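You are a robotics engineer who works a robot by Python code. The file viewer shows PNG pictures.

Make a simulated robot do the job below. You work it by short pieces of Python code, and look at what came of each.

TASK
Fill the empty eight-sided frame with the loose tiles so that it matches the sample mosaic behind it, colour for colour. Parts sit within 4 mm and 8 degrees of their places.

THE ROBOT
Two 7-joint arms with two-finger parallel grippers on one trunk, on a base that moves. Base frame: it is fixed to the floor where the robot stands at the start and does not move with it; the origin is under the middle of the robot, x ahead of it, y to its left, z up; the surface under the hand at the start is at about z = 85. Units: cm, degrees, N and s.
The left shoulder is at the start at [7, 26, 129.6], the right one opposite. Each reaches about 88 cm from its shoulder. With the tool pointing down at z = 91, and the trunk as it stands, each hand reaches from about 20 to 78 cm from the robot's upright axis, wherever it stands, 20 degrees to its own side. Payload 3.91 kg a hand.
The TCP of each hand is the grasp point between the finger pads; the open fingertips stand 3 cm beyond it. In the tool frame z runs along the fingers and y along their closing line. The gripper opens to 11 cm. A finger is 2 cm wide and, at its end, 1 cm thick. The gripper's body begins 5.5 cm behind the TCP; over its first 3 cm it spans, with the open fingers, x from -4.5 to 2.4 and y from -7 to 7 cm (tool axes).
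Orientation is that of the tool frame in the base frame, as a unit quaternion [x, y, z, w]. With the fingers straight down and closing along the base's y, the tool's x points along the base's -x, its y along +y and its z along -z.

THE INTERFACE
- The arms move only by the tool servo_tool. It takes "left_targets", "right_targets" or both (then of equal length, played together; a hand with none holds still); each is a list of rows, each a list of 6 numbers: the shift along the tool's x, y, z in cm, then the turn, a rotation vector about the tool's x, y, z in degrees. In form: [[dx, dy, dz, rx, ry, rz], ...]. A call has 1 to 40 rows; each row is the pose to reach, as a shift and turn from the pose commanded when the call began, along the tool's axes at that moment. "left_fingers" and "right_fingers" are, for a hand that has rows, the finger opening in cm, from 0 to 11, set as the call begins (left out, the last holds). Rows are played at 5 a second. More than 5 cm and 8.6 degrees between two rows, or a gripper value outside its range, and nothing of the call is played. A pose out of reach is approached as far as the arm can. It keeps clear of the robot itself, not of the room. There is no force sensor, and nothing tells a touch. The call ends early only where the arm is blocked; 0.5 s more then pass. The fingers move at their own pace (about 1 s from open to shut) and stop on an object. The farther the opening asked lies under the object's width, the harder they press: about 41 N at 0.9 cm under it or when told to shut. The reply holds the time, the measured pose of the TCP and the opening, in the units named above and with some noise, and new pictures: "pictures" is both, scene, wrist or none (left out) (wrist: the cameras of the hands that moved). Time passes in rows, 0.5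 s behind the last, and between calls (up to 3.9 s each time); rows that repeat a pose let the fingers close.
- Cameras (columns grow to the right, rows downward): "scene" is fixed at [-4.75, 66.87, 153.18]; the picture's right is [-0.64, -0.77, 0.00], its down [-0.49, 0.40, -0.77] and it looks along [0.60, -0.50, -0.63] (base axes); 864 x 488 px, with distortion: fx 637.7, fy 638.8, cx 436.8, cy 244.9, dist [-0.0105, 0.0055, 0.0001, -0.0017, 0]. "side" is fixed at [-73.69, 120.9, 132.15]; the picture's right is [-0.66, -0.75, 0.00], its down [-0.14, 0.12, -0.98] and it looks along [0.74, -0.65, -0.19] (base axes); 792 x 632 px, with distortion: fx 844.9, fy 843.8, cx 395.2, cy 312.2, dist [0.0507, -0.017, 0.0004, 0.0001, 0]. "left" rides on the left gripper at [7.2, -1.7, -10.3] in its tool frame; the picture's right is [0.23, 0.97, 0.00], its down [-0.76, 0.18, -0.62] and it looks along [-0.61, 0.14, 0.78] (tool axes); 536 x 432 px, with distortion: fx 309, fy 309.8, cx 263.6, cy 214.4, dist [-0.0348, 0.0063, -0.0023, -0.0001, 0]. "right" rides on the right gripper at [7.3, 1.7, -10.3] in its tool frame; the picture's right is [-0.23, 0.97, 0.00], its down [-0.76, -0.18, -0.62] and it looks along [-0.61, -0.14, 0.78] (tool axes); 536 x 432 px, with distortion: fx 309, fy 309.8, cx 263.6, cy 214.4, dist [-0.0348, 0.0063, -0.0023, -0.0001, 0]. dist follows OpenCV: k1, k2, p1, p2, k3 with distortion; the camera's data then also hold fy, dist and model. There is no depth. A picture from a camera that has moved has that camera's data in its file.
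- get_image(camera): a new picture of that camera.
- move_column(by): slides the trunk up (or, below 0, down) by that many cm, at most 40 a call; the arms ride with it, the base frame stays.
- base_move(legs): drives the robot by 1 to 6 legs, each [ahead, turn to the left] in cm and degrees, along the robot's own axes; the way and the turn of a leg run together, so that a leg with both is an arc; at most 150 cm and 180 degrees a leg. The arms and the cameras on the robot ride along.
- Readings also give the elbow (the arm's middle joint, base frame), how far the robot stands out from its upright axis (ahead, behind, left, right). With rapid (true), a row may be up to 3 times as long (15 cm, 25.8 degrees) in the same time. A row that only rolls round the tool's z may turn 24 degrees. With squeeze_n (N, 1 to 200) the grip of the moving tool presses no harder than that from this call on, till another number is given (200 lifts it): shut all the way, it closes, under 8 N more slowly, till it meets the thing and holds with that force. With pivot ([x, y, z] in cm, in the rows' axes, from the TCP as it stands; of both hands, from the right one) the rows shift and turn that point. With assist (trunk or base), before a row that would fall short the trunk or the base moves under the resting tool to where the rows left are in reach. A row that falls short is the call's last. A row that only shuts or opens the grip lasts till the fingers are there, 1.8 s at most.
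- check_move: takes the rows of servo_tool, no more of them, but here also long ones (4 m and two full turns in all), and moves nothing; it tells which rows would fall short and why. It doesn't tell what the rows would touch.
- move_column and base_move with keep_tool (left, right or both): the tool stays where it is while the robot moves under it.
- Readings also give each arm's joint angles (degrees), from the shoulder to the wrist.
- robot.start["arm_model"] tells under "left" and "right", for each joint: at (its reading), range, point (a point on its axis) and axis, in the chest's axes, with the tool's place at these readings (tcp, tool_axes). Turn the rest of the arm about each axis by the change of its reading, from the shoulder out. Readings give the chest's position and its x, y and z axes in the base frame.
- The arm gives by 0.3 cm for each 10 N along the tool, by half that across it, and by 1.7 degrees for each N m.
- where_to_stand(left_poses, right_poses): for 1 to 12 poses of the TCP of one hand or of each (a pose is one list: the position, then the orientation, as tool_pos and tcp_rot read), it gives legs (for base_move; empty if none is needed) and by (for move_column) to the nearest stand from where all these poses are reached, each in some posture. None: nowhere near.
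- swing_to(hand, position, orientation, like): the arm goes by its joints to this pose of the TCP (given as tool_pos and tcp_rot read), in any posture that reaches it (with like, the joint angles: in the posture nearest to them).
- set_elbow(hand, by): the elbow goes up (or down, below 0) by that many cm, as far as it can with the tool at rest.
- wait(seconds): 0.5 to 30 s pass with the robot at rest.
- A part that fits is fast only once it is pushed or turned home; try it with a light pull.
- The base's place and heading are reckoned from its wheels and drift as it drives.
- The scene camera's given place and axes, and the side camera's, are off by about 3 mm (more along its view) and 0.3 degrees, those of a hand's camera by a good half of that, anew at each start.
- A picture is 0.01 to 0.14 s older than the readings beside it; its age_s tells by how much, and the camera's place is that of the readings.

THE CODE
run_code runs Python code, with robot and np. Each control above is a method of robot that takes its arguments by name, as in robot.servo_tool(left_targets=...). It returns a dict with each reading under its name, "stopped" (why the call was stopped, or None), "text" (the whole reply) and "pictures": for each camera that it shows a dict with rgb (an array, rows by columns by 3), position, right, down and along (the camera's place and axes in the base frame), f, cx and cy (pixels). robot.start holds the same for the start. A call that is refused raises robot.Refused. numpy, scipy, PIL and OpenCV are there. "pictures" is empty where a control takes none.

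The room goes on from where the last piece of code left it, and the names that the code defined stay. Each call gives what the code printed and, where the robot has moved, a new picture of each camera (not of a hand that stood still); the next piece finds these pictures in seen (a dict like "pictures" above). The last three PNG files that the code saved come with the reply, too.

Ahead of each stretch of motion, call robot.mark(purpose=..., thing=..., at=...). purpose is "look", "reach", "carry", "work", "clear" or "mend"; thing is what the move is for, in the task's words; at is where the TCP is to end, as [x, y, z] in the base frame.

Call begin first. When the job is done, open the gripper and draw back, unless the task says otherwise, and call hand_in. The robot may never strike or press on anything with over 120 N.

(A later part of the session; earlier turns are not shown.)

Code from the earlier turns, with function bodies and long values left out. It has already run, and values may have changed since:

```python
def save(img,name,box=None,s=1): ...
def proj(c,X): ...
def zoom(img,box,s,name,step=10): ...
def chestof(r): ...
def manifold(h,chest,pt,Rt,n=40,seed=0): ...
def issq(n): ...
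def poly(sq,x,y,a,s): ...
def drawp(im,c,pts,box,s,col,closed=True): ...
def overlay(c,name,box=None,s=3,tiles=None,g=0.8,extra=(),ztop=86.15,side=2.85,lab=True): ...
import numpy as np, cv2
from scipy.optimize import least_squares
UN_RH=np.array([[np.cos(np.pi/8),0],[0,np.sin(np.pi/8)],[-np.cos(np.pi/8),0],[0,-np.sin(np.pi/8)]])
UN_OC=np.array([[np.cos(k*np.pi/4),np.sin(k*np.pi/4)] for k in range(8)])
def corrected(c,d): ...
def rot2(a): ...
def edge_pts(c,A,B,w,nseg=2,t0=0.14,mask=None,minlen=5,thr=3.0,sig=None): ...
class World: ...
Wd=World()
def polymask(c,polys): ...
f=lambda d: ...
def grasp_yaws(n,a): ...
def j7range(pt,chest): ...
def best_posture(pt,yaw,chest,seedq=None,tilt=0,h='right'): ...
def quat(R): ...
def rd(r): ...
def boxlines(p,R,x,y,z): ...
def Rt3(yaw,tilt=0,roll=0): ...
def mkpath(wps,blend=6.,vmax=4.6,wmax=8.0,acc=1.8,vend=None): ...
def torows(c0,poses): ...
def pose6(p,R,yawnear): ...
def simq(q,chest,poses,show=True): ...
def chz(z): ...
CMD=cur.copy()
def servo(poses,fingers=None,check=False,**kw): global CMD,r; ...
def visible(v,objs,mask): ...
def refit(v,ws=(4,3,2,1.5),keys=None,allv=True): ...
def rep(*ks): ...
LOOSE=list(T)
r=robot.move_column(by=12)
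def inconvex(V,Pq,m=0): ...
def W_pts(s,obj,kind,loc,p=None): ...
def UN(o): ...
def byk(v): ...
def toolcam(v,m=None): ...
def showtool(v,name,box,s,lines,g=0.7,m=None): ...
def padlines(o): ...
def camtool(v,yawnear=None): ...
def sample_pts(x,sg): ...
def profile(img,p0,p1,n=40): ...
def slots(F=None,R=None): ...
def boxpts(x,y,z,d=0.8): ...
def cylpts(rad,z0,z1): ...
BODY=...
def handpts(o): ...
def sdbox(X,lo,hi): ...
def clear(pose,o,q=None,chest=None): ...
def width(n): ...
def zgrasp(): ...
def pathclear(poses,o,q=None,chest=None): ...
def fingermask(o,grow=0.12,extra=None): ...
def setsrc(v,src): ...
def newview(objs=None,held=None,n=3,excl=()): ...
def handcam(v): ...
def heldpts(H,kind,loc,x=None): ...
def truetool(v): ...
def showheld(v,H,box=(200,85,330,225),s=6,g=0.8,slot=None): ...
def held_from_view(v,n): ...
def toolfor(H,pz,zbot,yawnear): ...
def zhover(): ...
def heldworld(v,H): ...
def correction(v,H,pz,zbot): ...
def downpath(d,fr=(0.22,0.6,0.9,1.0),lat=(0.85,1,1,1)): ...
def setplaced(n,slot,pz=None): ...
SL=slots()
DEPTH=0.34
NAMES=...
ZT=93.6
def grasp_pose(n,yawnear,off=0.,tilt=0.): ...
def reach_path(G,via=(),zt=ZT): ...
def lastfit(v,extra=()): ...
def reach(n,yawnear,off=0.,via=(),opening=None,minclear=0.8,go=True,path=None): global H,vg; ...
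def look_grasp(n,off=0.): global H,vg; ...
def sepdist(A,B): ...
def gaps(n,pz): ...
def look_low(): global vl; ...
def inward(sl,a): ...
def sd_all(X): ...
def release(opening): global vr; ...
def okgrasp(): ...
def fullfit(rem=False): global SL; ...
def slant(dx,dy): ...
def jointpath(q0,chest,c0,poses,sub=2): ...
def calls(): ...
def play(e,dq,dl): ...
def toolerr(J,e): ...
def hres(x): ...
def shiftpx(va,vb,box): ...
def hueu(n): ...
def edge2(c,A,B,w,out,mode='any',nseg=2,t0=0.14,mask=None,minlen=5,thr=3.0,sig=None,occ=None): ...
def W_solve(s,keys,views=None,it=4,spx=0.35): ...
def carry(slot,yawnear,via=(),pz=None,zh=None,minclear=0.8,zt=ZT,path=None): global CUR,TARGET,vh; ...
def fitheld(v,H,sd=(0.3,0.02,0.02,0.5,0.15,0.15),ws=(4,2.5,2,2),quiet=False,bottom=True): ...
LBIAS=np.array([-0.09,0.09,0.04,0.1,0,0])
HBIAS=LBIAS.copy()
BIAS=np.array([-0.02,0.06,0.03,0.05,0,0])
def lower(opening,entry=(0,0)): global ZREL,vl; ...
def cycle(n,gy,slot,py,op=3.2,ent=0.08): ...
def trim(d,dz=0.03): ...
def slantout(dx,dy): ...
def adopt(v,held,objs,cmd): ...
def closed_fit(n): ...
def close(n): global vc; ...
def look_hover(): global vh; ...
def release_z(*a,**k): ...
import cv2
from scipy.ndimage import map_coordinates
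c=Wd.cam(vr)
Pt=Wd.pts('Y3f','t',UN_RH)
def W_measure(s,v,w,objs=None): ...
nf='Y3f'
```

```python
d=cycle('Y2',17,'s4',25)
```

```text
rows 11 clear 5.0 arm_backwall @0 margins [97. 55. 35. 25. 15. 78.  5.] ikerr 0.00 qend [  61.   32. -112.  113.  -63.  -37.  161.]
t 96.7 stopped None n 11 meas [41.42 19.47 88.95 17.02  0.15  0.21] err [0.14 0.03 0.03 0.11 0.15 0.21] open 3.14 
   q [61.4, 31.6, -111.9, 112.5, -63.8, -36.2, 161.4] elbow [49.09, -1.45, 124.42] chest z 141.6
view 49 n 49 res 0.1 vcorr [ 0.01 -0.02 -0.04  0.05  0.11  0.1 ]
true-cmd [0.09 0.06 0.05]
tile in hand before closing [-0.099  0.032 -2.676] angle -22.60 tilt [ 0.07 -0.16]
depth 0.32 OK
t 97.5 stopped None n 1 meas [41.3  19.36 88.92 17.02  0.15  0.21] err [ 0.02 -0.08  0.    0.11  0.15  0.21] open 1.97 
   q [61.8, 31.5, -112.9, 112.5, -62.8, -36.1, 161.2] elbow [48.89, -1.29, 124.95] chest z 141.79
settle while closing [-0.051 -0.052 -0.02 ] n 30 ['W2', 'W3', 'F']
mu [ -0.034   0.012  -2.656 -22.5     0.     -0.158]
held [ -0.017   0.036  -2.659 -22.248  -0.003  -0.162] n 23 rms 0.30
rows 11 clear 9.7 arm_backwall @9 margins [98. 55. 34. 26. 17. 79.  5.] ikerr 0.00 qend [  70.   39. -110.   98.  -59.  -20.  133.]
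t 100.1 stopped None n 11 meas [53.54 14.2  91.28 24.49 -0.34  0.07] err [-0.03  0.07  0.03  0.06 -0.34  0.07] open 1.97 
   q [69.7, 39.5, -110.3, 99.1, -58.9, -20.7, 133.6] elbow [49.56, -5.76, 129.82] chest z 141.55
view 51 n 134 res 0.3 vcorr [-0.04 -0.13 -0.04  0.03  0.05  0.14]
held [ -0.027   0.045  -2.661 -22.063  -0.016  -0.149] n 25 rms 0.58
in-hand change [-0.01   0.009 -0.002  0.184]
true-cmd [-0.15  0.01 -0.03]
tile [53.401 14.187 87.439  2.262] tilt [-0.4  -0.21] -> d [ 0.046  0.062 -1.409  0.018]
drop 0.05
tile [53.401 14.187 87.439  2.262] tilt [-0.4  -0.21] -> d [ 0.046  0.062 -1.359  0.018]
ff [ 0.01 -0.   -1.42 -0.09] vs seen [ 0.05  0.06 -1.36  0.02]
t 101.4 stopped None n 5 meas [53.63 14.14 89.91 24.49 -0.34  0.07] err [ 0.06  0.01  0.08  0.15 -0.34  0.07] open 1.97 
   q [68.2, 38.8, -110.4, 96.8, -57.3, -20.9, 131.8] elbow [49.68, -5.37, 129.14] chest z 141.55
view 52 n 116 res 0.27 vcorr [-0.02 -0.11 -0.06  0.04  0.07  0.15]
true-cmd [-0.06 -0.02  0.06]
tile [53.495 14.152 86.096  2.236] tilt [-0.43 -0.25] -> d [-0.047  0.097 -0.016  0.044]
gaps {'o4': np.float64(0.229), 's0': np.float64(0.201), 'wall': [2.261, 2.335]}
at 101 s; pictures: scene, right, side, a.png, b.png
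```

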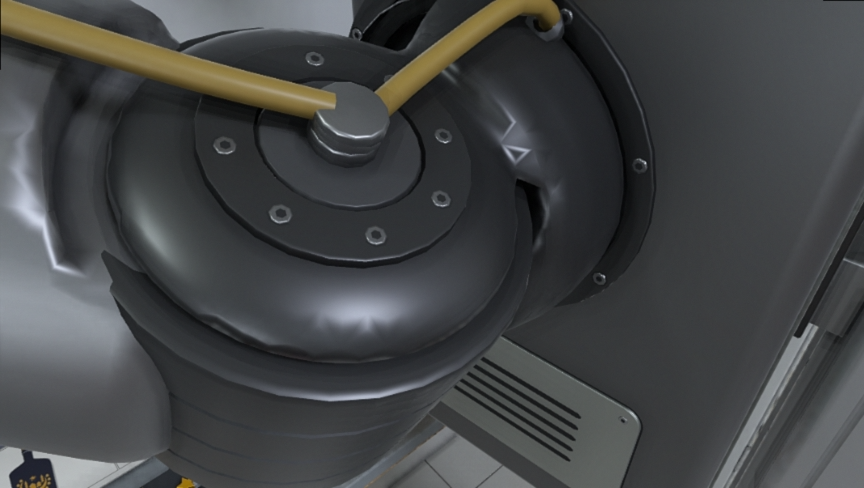

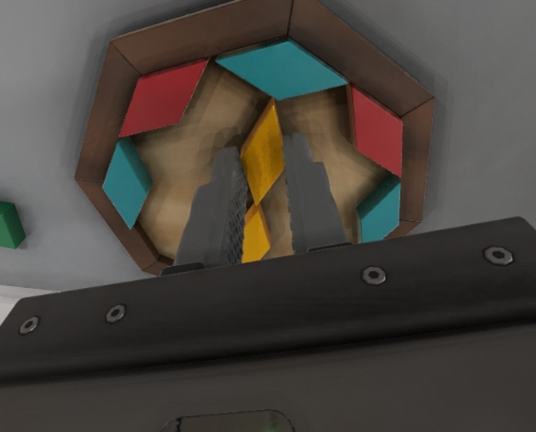

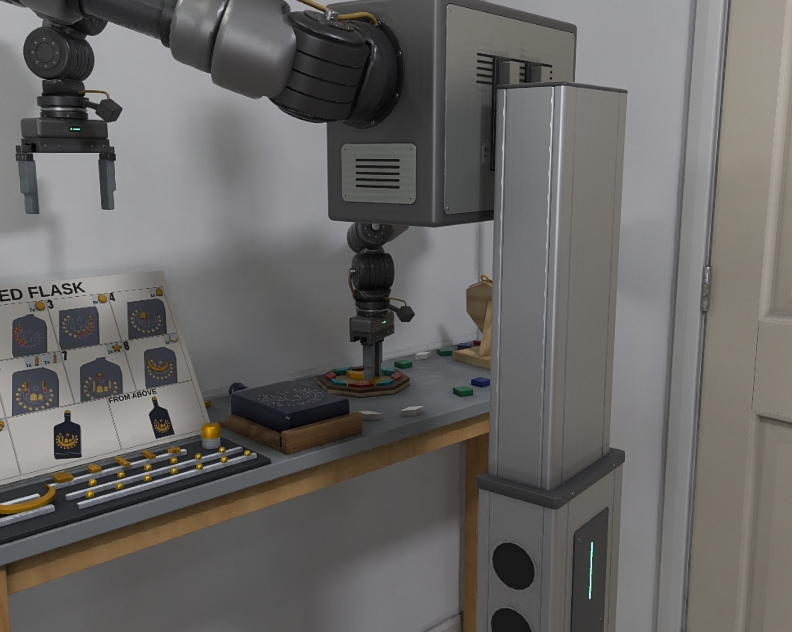

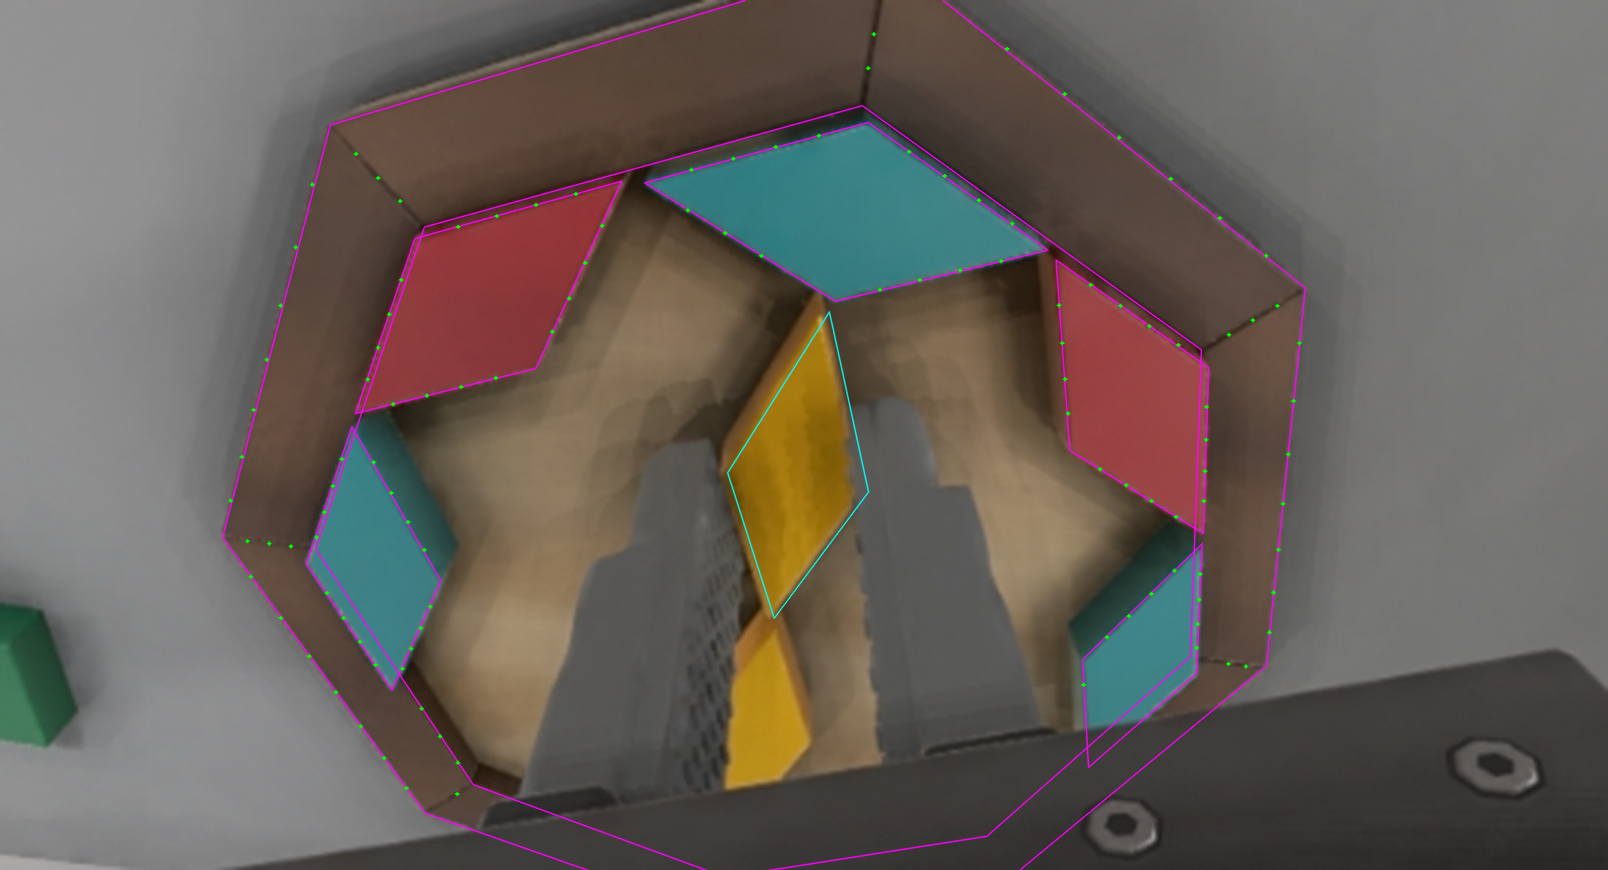

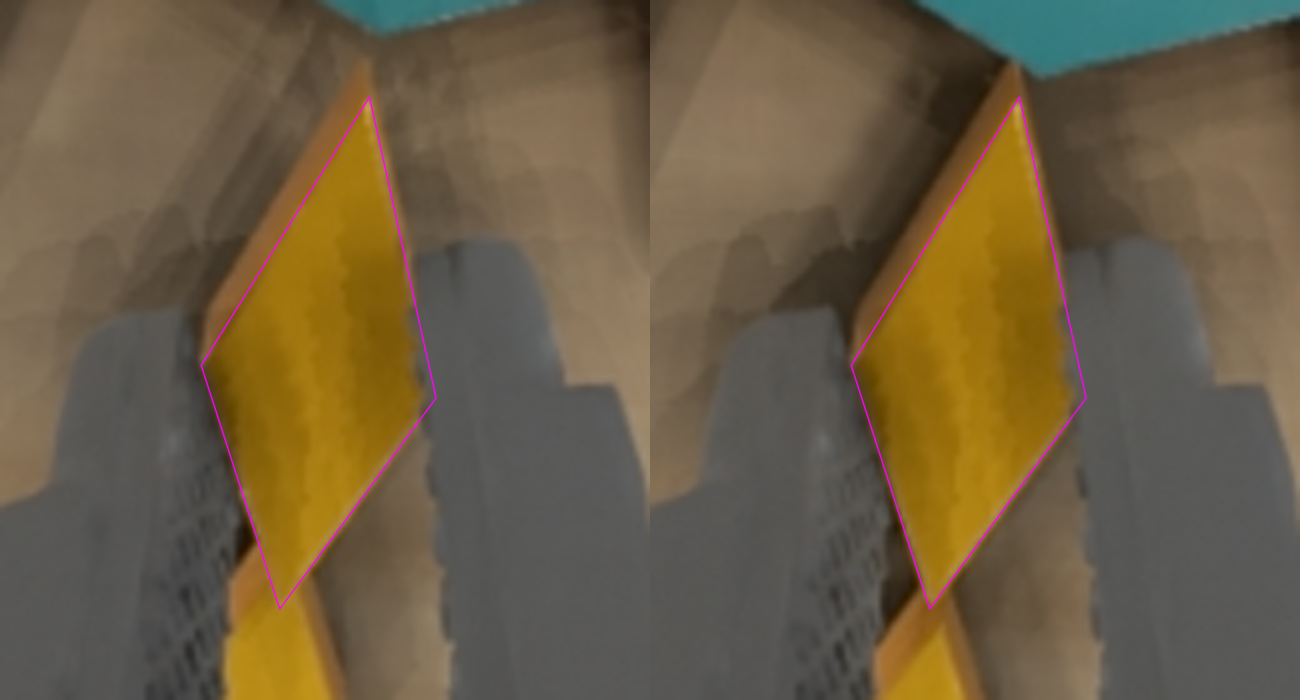

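```python
d=trim(np.array([-0.04,0.075,0,0.0]),0.0)
```

```text
t 102.1 stopped None n 3 meas [53.49 14.32 89.83 24.49 -0.34  0.07] err [-0.04  0.11  0.    0.15 -0.34  0.07] open 1.97 
   q [68.2, 38.8, -110.3, 96.9, -57.4, -21.0, 131.9] elbow [49.3, -5.48, 128.86] chest z 141.55
view 53 n 116 res 0.31 vcorr [-0.14 -0.01 -0.07  0.    0.04  0.12]
true-cmd [-0.07 -0.02  0.05]
tile [53.452 14.22  86.086  2.234] tilt [-0.46 -0.19] -> d [-0.004  0.029 -0.006  0.046]
gaps {'o4': np.float64(0.164), 's0': np.float64(0.152), 'wall': [2.25, 2.271]}
at 102 s; pictures: scene, side, a.png, b.png
```

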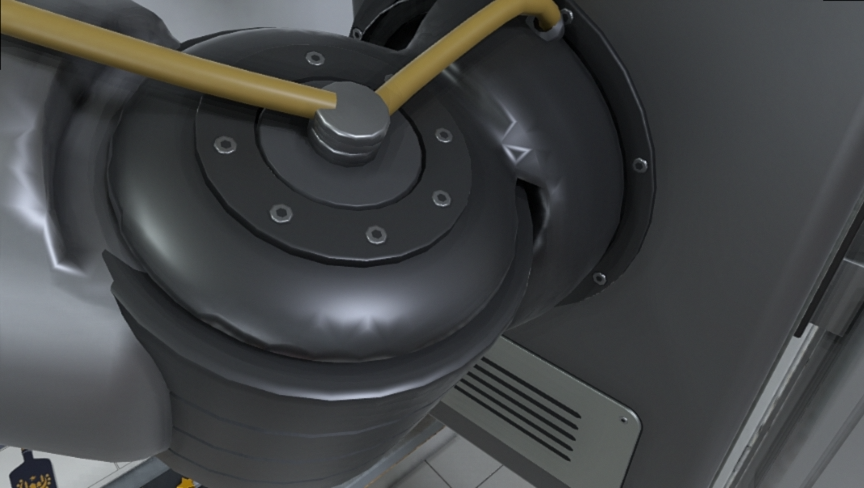

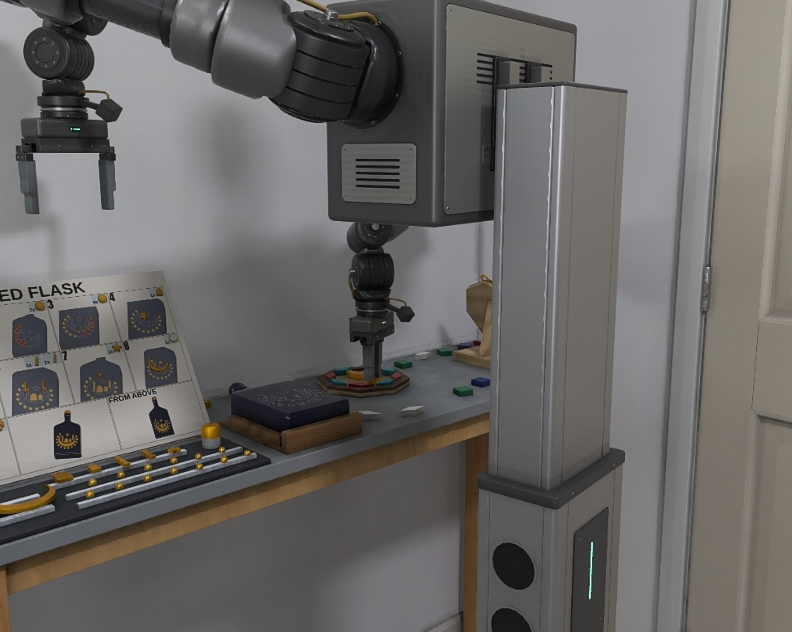

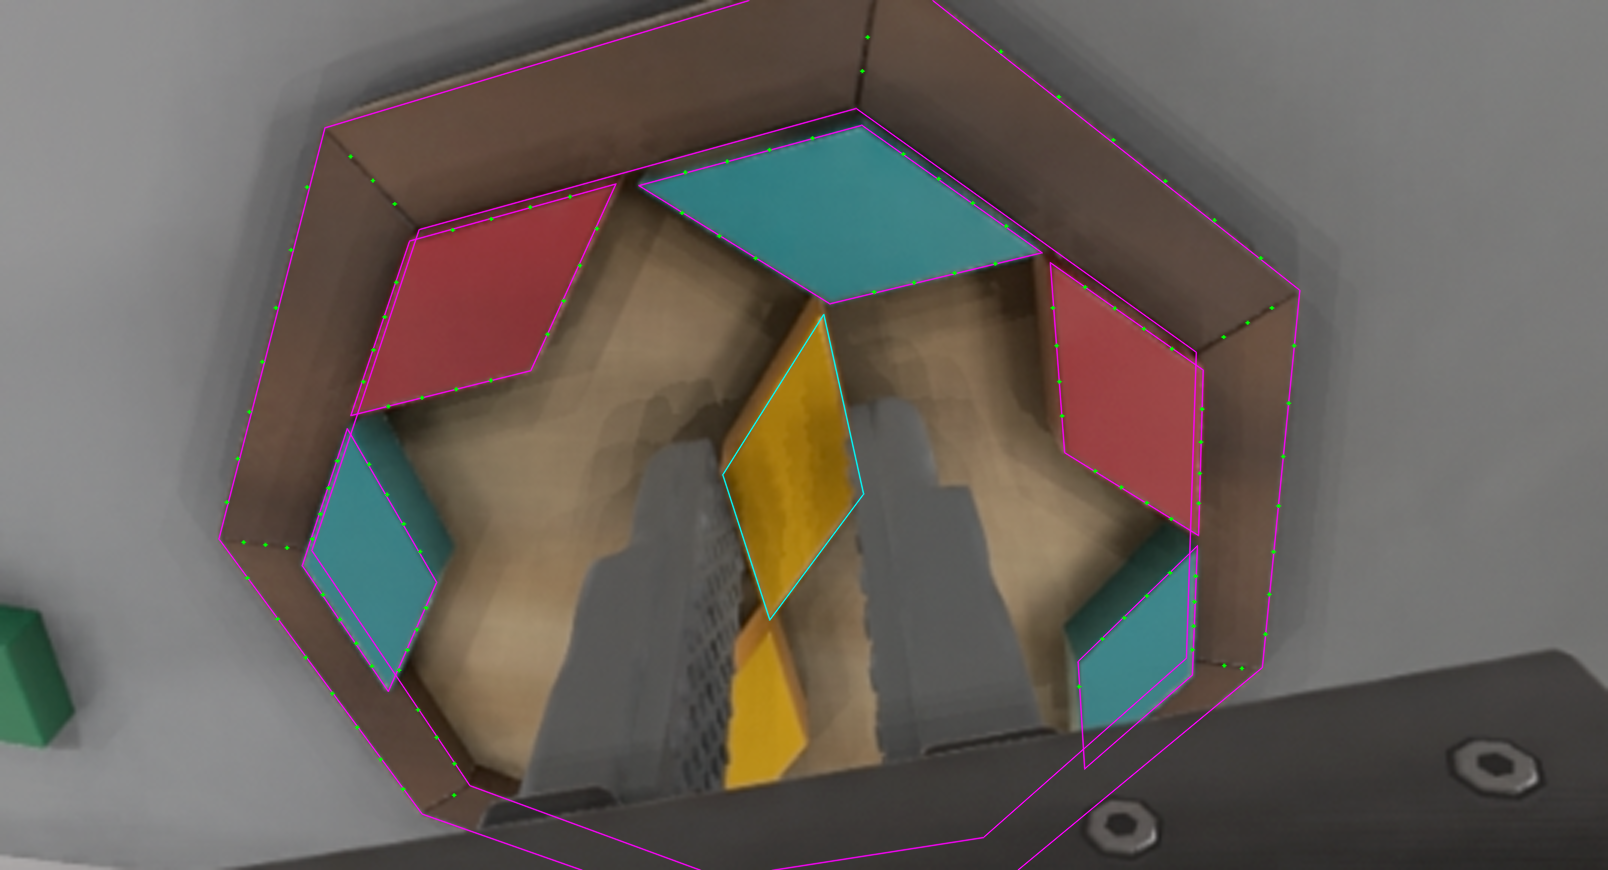

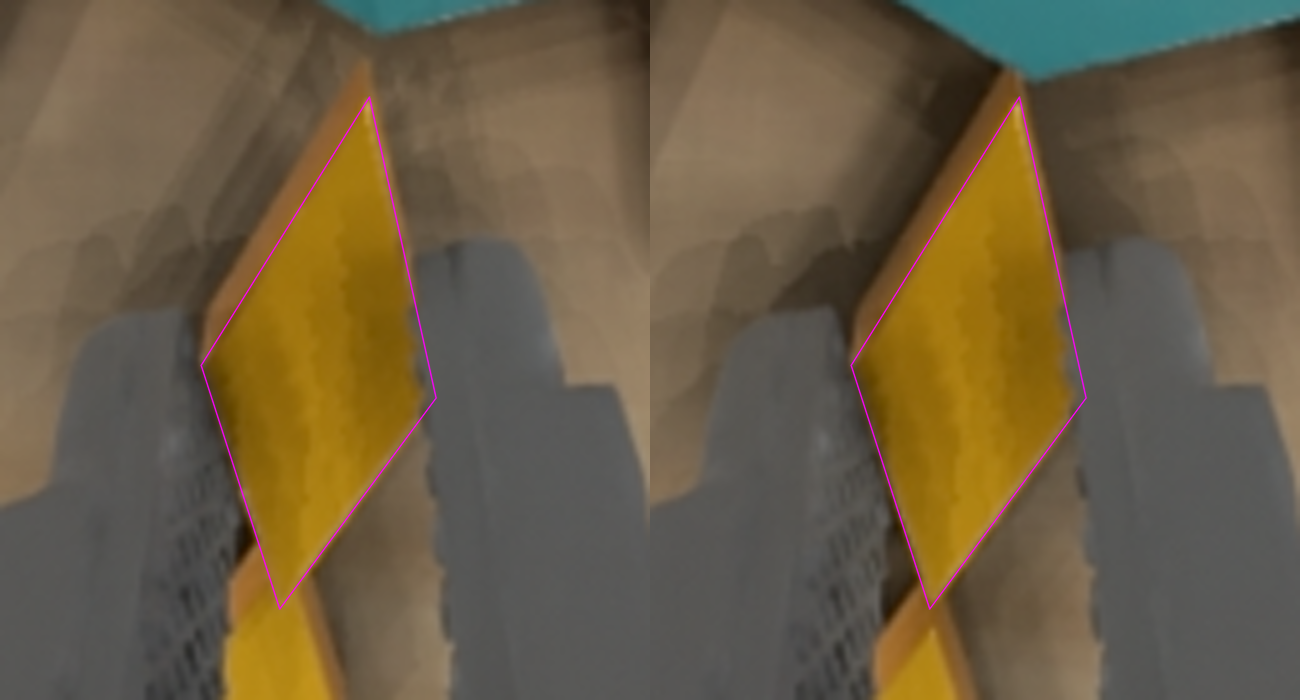

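```python
release(3.2)
print(BODY.min(0),BODY.max(0),len(BODY), BIAS,HBIAS,LBIAS,DEPTH,ZT)
for n in LOOSE: print(n,Wd.p[n])
```

```text
t 102.9 stopped None n 1 meas [53.5  14.34 89.81 24.49 -0.34  0.07] err [-0.03  0.13 -0.02  0.15 -0.34  0.07] open 3.17 
   q [68.2, 38.7, -110.3, 96.8, -57.3, -20.9, 131.9] elbow [49.3, -5.48, 128.86] chest z 141.55
view 54 n 128 res 0.27 vcorr [-0.14 -0.02 -0.07 -0.01  0.05  0.12]
placed Y2f s4 moved at release [0.002 0.013 0.442] off slot [ 0.006 -0.016  0.396] {'o4': np.float64(0.17), 's0': np.float64(0.12), 'wall': [2.25, 2.276]}
[ -4.5   -5.65 -15.5 ] [10.21  5.65 -5.5 ] 788 [-0.02  0.06  0.03  0.05  0.    0.  ] [-0.09  0.09  0.04  0.1   0.    0.  ] [-0.09  0.09  0.04  0.1   0.    0.  ] 0.34 93.6
Y1 [63.22 48.14 93.22]
B1 [63.05 39.4  50.91]
W1 [ 60.57  29.64 -18.07]
W2 [38.21 28.09 33.63]
W3 [34.88 20.28 84.46]
G1 [ 37.97   4.04 -15.17]
G2 [61.79 -1.42 -1.62]
B2 [40.27 -3.64  4.87]
W4 [ 64.93 -10.39  91.96]
G3 [ 64.17 -16.52 -22.29]
G4 [ 37.06 -18.58   2.47]
B3 [ 37.65 -26.61  16.67]
R4 [ 64.4  -30.08  22.41]
Y4 [ 44.94 -29.84  23.43]
B4 [ 65.1  -24.33  34.63]
at 103 s; pictures: scene, right, side, c.png
```

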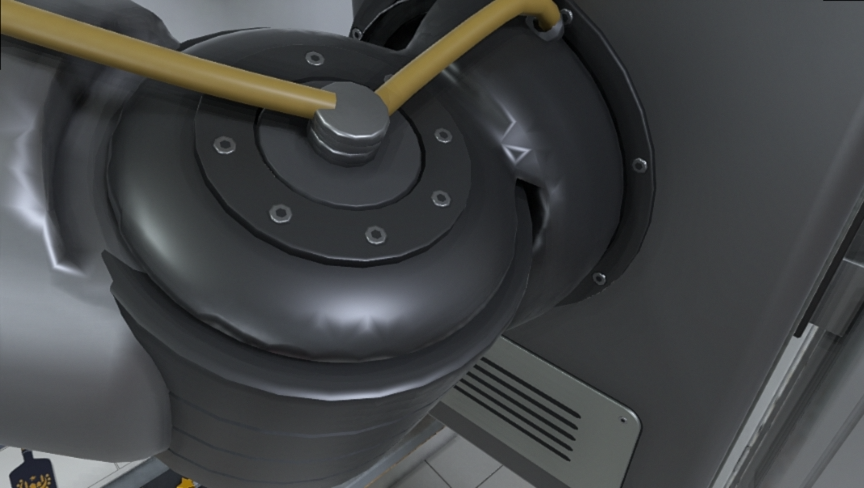

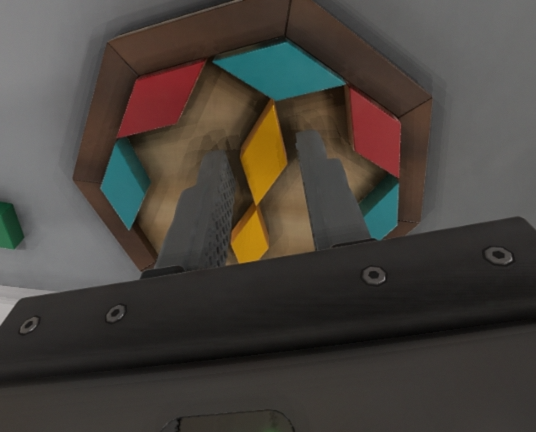

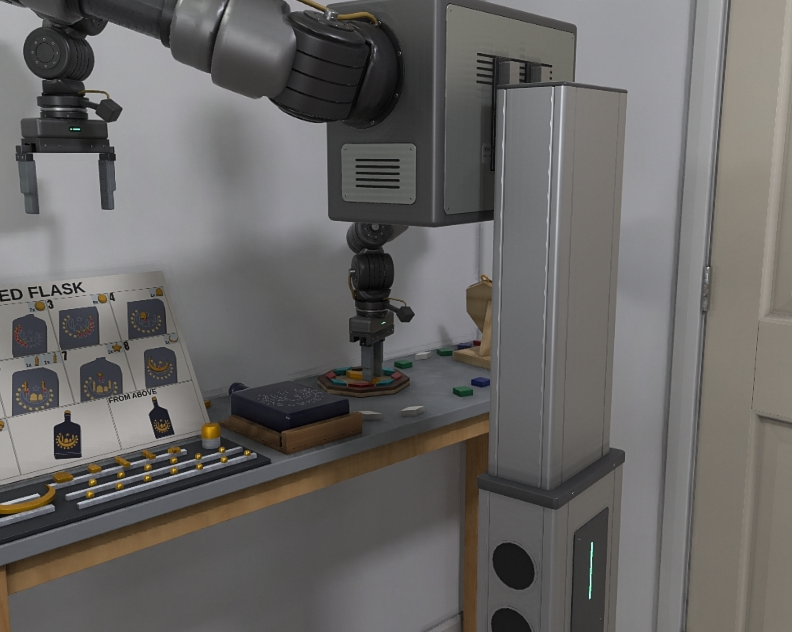

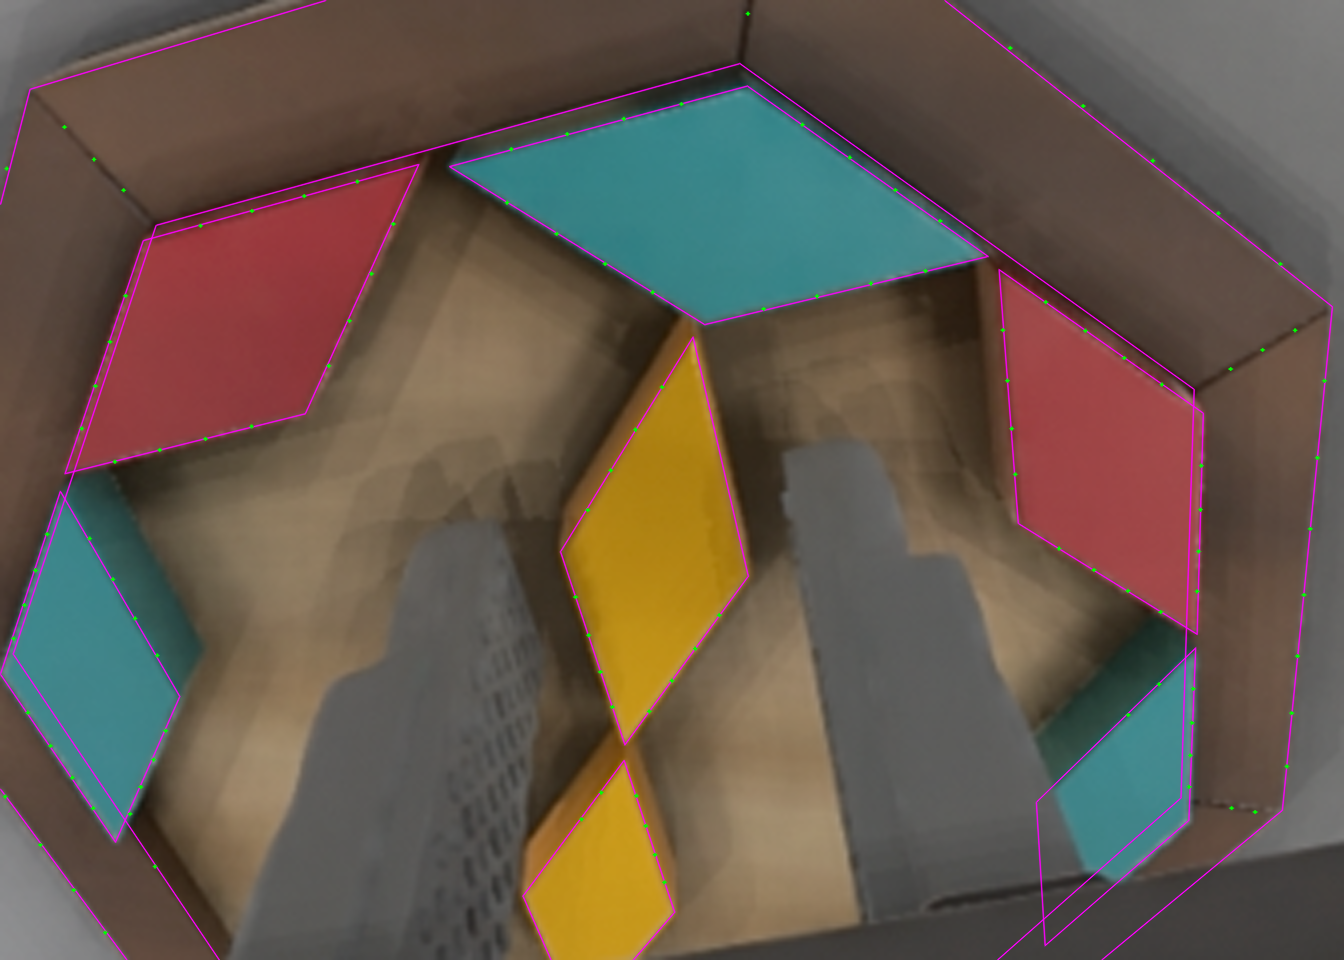

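```python
G=grasp_pose('Y4',0); print(G,clear(G,3.2))
for yaw in (G[3],):
  for off in (-0.5,0,0.5):
    g=grasp_pose('Y4',yaw,off); X=handpts(3.2+2*abs(off))@Rt3(*g[3:]).T+g[:3]; print(off,{k:round(v.min(),2) for k,v in sd_all(X).items()})
def pY4(G):
    return mkpath([CMD,np.r_[CMD[:2],ZT,CMD[3:]],[36.2,-14,ZT,G[3],0,0],[36.0,-29.7,ZT-1.5,G[3],0,0],G+[-0.8,0,2.0,0,0,0],G],blend=[2.6,6,4,1.2],acc=1.7,vend=0.7)
p=reach('Y4',0,go=False,path=pY4)
q=np.array(r['right_joint angles']); ch=chestof(r)
Q=simq(q,ch,p)
for a,b in zip(p,Q): print(a[:4].round(1),b[:7].round(0),clear(a,3.2,b[:7],ch))
print(robot.check_move(right_targets=torows(CMD,p))['text'][:400])
```

```text
[ 44.94 -29.84  88.95   0.93   0.     0.  ] (np.float64(0.925593776985167), 'easel')
-0.5 {'backwall': np.float64(22.81), 'rightwall': np.float64(0.89), 'sample': np.float64(1.82), 'easel': np.float64(0.93), 'flask': np.float64(58.85), 'sign': np.float64(78.0)}
0 {'backwall': np.float64(22.8), 'rightwall': np.float64(1.39), 'sample': np.float64(1.38), 'easel': np.float64(0.93), 'flask': np.float64(58.36), 'sign': np.float64(77.5)}
0.5 {'backwall': np.float64(22.79), 'rightwall': np.float64(1.89), 'sample': np.float64(0.88), 'easel': np.float64(-0.07), 'flask': np.float64(57.86), 'sign': np.float64(77.0)}
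rows 18 clear 1.0 easel @16 margins [99. 55. 28. 26. 23. 88. 35.] ikerr 0.00 qend [  57.   78. -118.   71.  -30.   10.  101.]
min [  57.   39. -119.   71.  -61.  -27.   99.    0.   25.  -27.  129.] 
max [  71.4   92.3 -109.5  117.6  -28.7   10.4  137.4    0.    49.6   -5.6  139.6] 
end [  57.   78. -118.   71.  -30.   10.  101.    0.   32.  -24.  135.]
[53.5 14.2 90.7 24.3] [  69.   39. -110.   98.  -59.  -20.  133.] (np.float64(9.753293822198788), 'arm_backwall')
[53.1 13.6 93.  23.8] [  71.   41. -110.  102.  -61.  -20.  136.] (np.float64(10.137742398425889), 'arm_backwall')
[51.1 10.2 93.6 21. ] [  71.   47. -110.  108.  -61.  -22.  137.] (np.float64(12.10027228206943), 'arm_backwall')
[48.7  6.4 93.6 17.8] [  70.   54. -111.  112.  -59.  -24.  137.] (np.float64(14.409341277657365), 'arm_backwall')
[46.4  2.6 93.6 14.6] [  68.   61. -112.  115.  -56.  -26.  135.] (np.float64(11.826396123524471), 'sample')
[44.  -1.3 93.6 11.5] [  67.   67. -113.  117.  -52.  -27.  132.] (np.float64(8.646819224433015), 'sample')
[41.7 -5.1 93.6  8.3] [  65.   74. -113.  118.  -48.  -26.  128.] (np.float64(6.2043334371859755), 'sample')
[39.3 -8.9 93.6  5.1] [  62.   81. -114.  117.  -43.  -25.  123.] (np.float64(3.4300501099567513), 'sample')
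[ 37.4 -13.   93.5   2.5] [  61.   86. -116.  115.  -38.  -22.  117.] (np.float64(3.3178146433882763), 'arm_rightwall')
[ 36.3 -17.3  93.3   1.1] [  59.   90. -117.  110.  -34.  -17.  111.] (np.float64(2.530047496847141), 'sample')
[ 36.1 -21.8  92.9   0.9] [  58.   92. -118.  103.  -31.  -10.  106.] (np.float64(2.388377948742802), 'arm_rightwall')
[ 36.1 -26.1  92.4   0.9] [  58.   92. -119.   96.  -29.   -4.  101.] (np.float64(2.3270373454709077), 'arm_rightwall')
[ 37.6 -29.2  91.9   0.9] [  57.   90. -119.   87.  -29.    3.   99.] (np.float64(2.1595949958773986), 'rightwall')
[ 40.6 -29.8  91.4   0.9] [  58.   87. -118.   82.  -31.    5.   99.] (np.float64(1.5119428199232772), 'rightwall')
[ 42.9 -29.9  91.1   0.9] [  59.   84. -117.   78.  -32.    7.   99.] (np.float64(1.3104343367065399), 'easel')
[ 44.4 -29.9  90.2   0.9] [  59.   81. -117.   74.  -32.    9.  100.] (np.float64(0.9862011901303814), 'easel')
[ 44.8 -29.9  89.3   0.9] [  57.   79. -118.   72.  -31.   10.  100.] (np.float64(0.9864304858243997), 'easel')
[ 45.  -29.9  88.9   0.9] [  57.   78. -118.   71.  -30.   10.  101.] (np.float64(0.9864304858243997), 'easel')
every row is in reach
at 103 s; pictures: scene, side
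```

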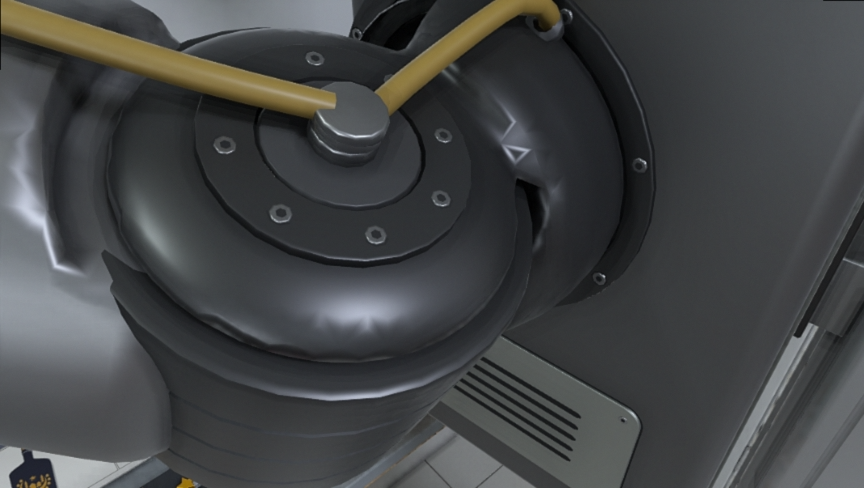

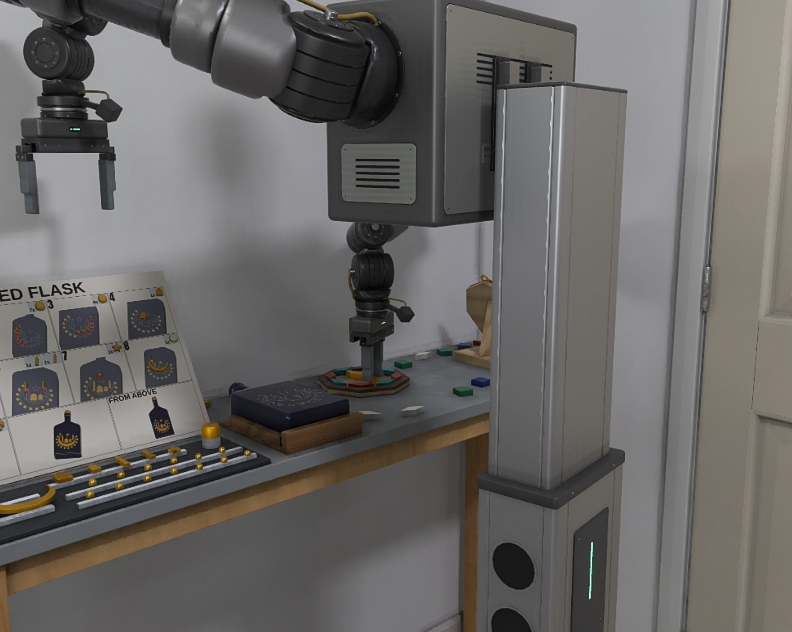

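```python
G=grasp_pose('Y4',0)
p=mkpath([CMD,np.r_[CMD[:2],ZT,CMD[3:]],[35.8,-13,ZT,G[3],0,0],[36.0,-28.6,ZT-1.2,G[3],0,0]],blend=[2.6,6],acc=1.7,vend=1.0)
c_,mg,Q=pathclear(p,3.2); assert c_>1.8
robot.mark(purpose='reach',thing=NAMES['Y'],at=G[:3].round(1).tolist())
servo(p,fingers=3.2,check=True)
v=newview(); lastfit(v); vway=v
print(Wd.p['Y4'],Wd.p['B3'],v['objs'])
def boxlines(lo,hi):
    return [np.array([[lo[0],lo[1],z],[hi[0],lo[1],z],[hi[0],hi[1],z],[lo[0],hi[1],z]]) for z in(lo[2],hi[2])]
ex=boxlines((43.3,-26.3,85.16),(59.4,-13.6,87.2))+[np.array([[x,-36.3+0.022*(x-72),85.16] for x in np.linspace(32,70,20)])]
Wd.show(v,'a.png',(0,0,536,330),3,extra=ex)
```

```text
rows 15 clear 2.3 arm_rightwall @12 margins [99. 54. 28. 25. 23. 88. 34.] ikerr 0.00 qend [  57.   92. -119.   91.  -28.    0.   99.]
t 106.3 stopped None n 15 meas [ 36.17 -28.42  92.49   1.03  -0.23  -0.11] err [ 0.17  0.18  0.09  0.1  -0.23 -0.11] open 3.17 
   q [50.1, 91.9, -112.8, 90.8, -27.1, 0.4, 99.1] elbow [24.93, -27.08, 139.82] chest z 141.81
view 55 n 45 res 0.31 vcorr [-0.01  0.    0.01  0.04  0.   -0.03]
[ 45.11 -29.75  20.79] [ 37.6  -26.66  15.83] ['G4', 'B3', 'Y4', 'F']
at 106 s; pictures: scene, right, side, a.png
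```

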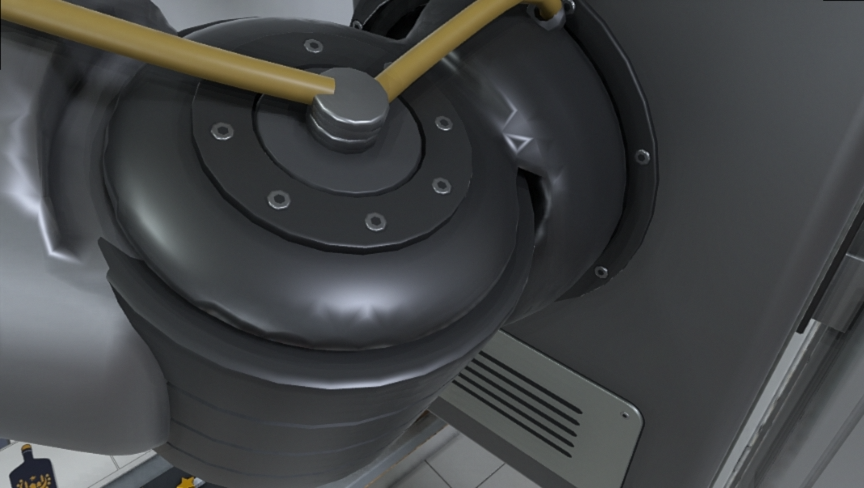

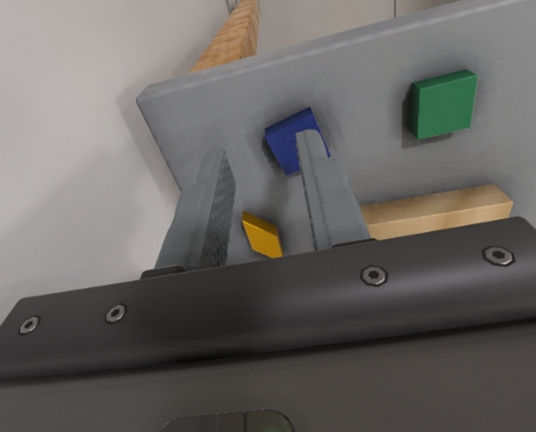

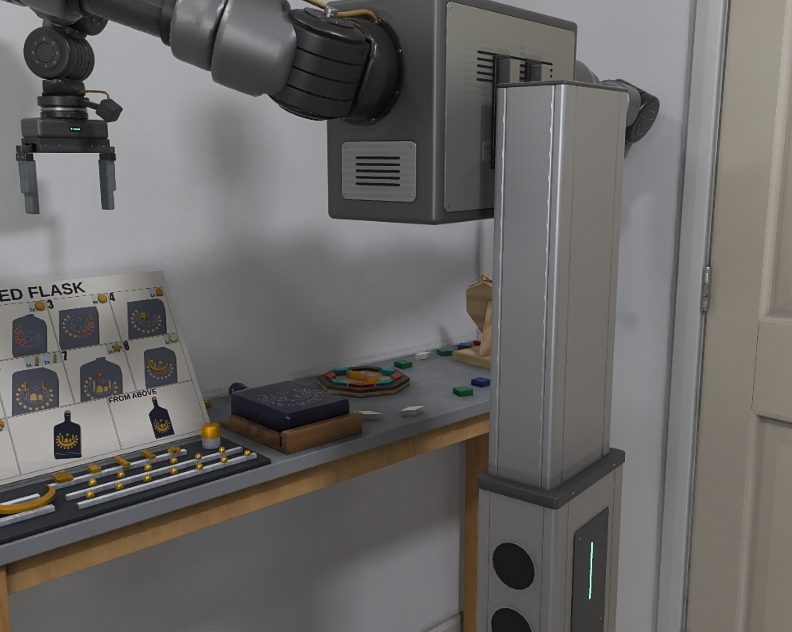

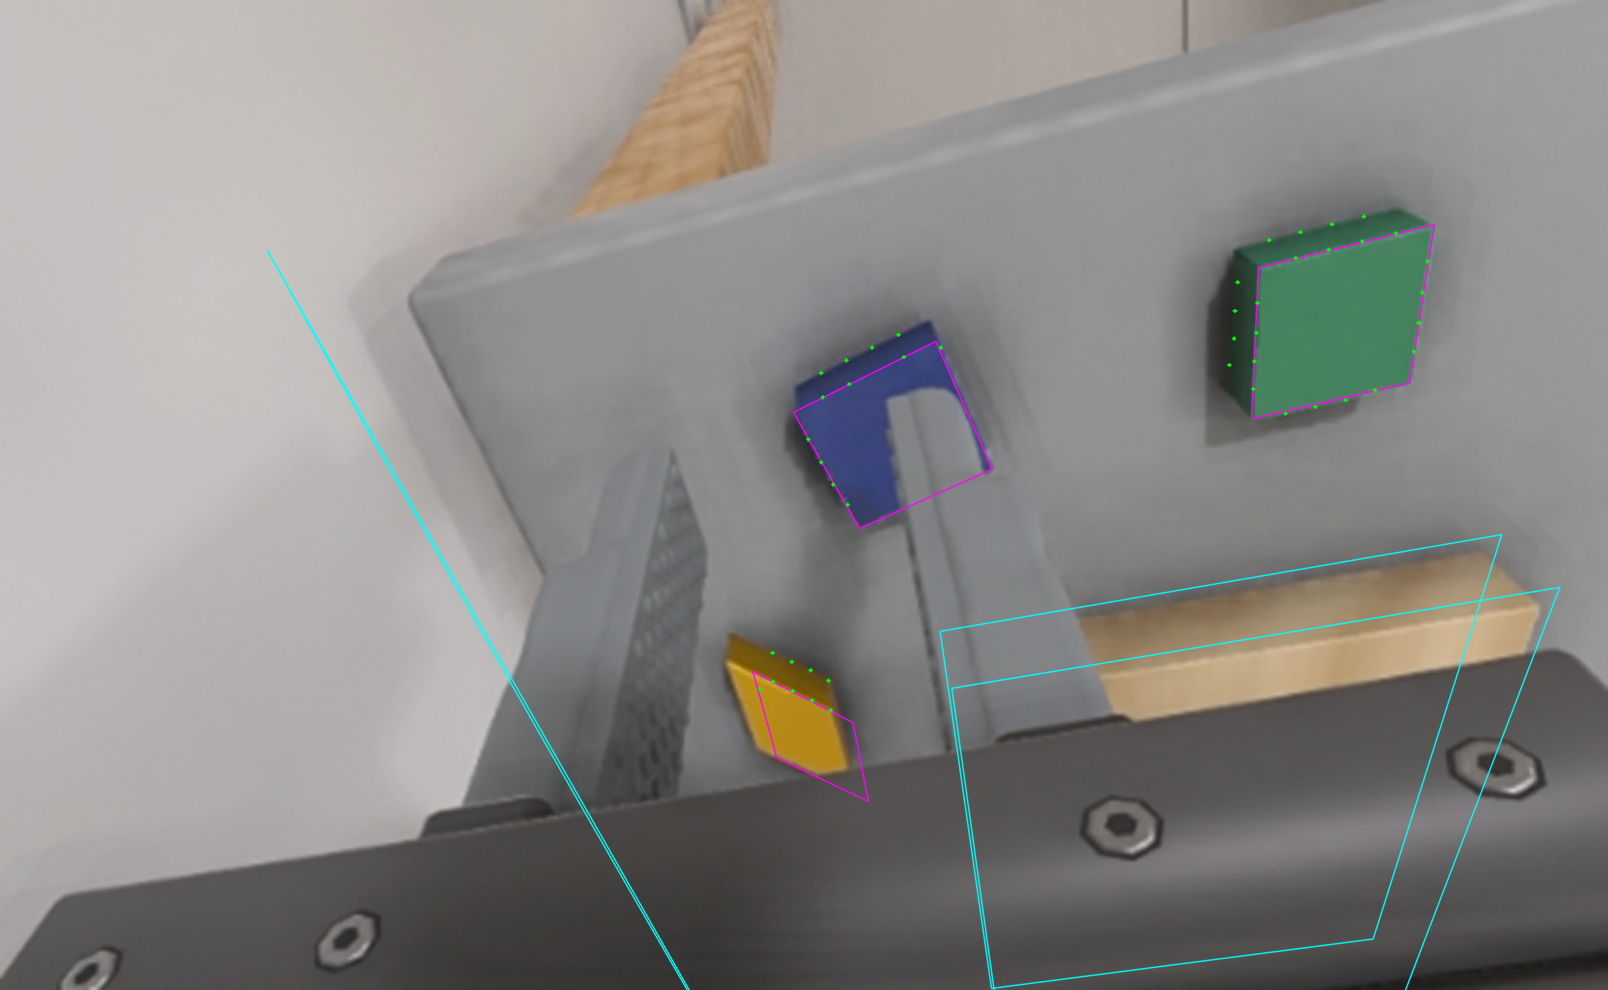

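```python
c=Wd.cam(vway)
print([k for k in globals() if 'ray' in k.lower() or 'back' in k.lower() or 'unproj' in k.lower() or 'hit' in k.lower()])
def bp(c,uv,z):
    uv=np.atleast_2d(np.array(uv,float)); out=[]
    for u in uv:
        x=least_squares(lambda xy:proj(c,np.array([[xy[0],xy[1],z]]))[0]-u,c['position'][:2]+c['along'][:2]*(z-c['position'][2])/c['along'][2]).x; out.append(np.r_[x,z])
    return np.array(out)
P=bp(c,np.array([[727,660],[828,708],[757,748]])/3-0.33,86.286); print(P)
cen=(P[1]+P[2])/2; a=np.degrees(np.arctan2(*(cen-P[0])[[1,0]])); print(cen,a)
print('table edge',bp(c,np.array([[410,298],[545,575]])/3-0.33,85.16))
print('skirting',bp(c,np.array([[680,2],[688,38]])/3-0.33,8),bp(c,np.array([[712,15]])/3-0.33,0))
print('easel',bp(c,np.array([[1085,620],[1485,553]])/3-0.33,85.16))
save(zoom(vway['rgb'],(200,0,280,40),14) if False else cv2.resize(vway['rgb'][0:50,195:285],None,fx=12,fy=12,interpolation=cv2.INTER_CUBIC),'b.png')
for u in Wd.views:
    m=Wd.meas.get(u['id'],{}); k=[(kk,len(a)) for kk,a in m.items() if kk[0]=='Y4']
    if k: print(u['id'],u['cam'],k)
```

```text
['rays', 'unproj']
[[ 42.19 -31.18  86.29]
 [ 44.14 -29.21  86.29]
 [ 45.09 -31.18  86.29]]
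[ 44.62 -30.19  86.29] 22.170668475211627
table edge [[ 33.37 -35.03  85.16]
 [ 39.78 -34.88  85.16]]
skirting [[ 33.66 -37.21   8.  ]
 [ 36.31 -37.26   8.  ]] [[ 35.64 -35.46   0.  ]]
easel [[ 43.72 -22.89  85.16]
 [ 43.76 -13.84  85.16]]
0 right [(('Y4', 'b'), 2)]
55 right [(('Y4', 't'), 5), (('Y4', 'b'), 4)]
at 106 s; pictures: b.png
```

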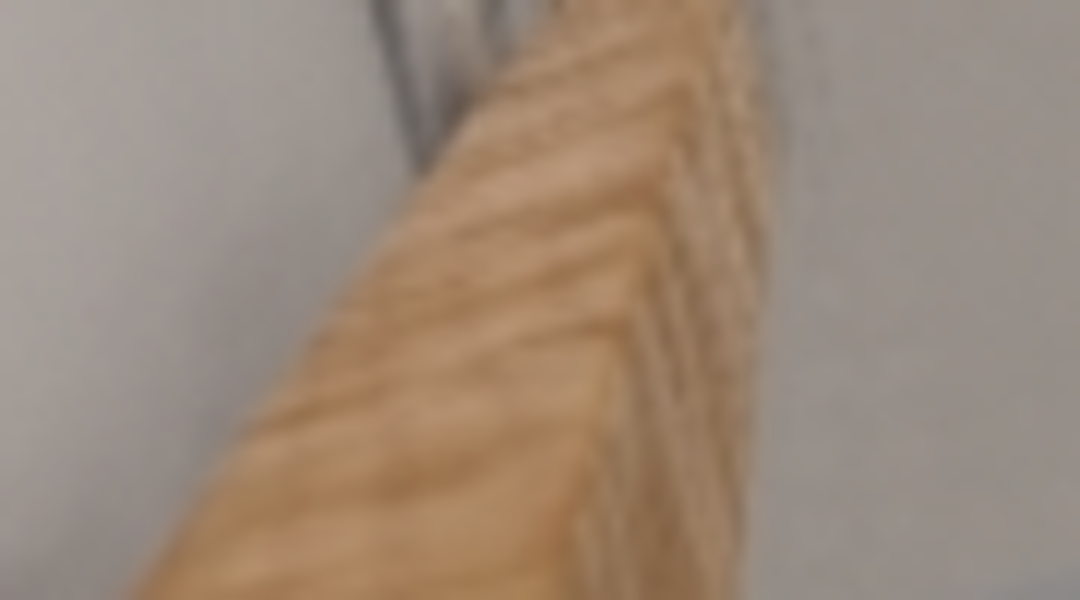

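```python
Wd.set('Y4',np.array([44.62,-30.19,22.2]),[0.3,0.3,3]); Wd.views[0]['objs'].remove('Y4'); Wd.measure(Wd.views[0],1.5)
refit(vway,ws=(2,2,1.5),keys=['Y4'],allv=False); print(Wd.p['Y4'])
def pin(G): return mkpath([CMD,np.r_[39.5,G[1]+0.15,91.6,G[3:]],G+[-0.3,0,1.9,0,0,0],G],blend=[3,1.2],acc=1.4,vend=0.6)
p=reach('Y4',0,off=0.12,go=False,path=pin,opening=3.3)
assert abs(Wd.p['Y4'][1]+30.19)<0.2
ok=reach('Y4',0,off=0.12,path=pin,opening=3.3,minclear=0.9)
Wd.show(vg,'a.png',(0,0,536,300),3)
```

```text
view 55 n 48 res 0.3 vcorr [-0.01  0.    0.01  0.04  0.   -0.03]
[ 44.63 -30.17  23.35]
rows 7 clear 1.1 rightwall @6 margins [116.  56.  34.  55.  51. 105.  73.] ikerr 0.00 qend [  51.   79. -111.   70.  -31.   10.   99.]
rows 7 clear 1.1 rightwall @6 margins [116.  56.  34.  55.  51. 105.  73.] ikerr 0.00 qend [  51.   79. -111.   70.  -31.   10.   99.]
t 108.1 stopped None n 7 meas [ 44.54 -30.03  89.11   1.03  -0.23  -0.11] err [-0.11  0.08  0.19  0.23 -0.23 -0.11] open 3.28 
   q [50.0, 79.2, -108.8, 70.6, -31.8, 9.6, 98.4] elbow [31.05, -24.36, 134.47] chest z 141.81
view 56 n 16 res 0.21 vcorr [0.04 0.02 0.02 0.02 0.06 0.02]
true-cmd [-0.07  0.13  0.19]
tile in hand before closing [ 0.028 -0.198 -2.82 ] angle 22.30 tilt [-0.13  0.23]
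depth 0.18 NOT OK
at 108 s; pictures: scene, right, side, a.png
```

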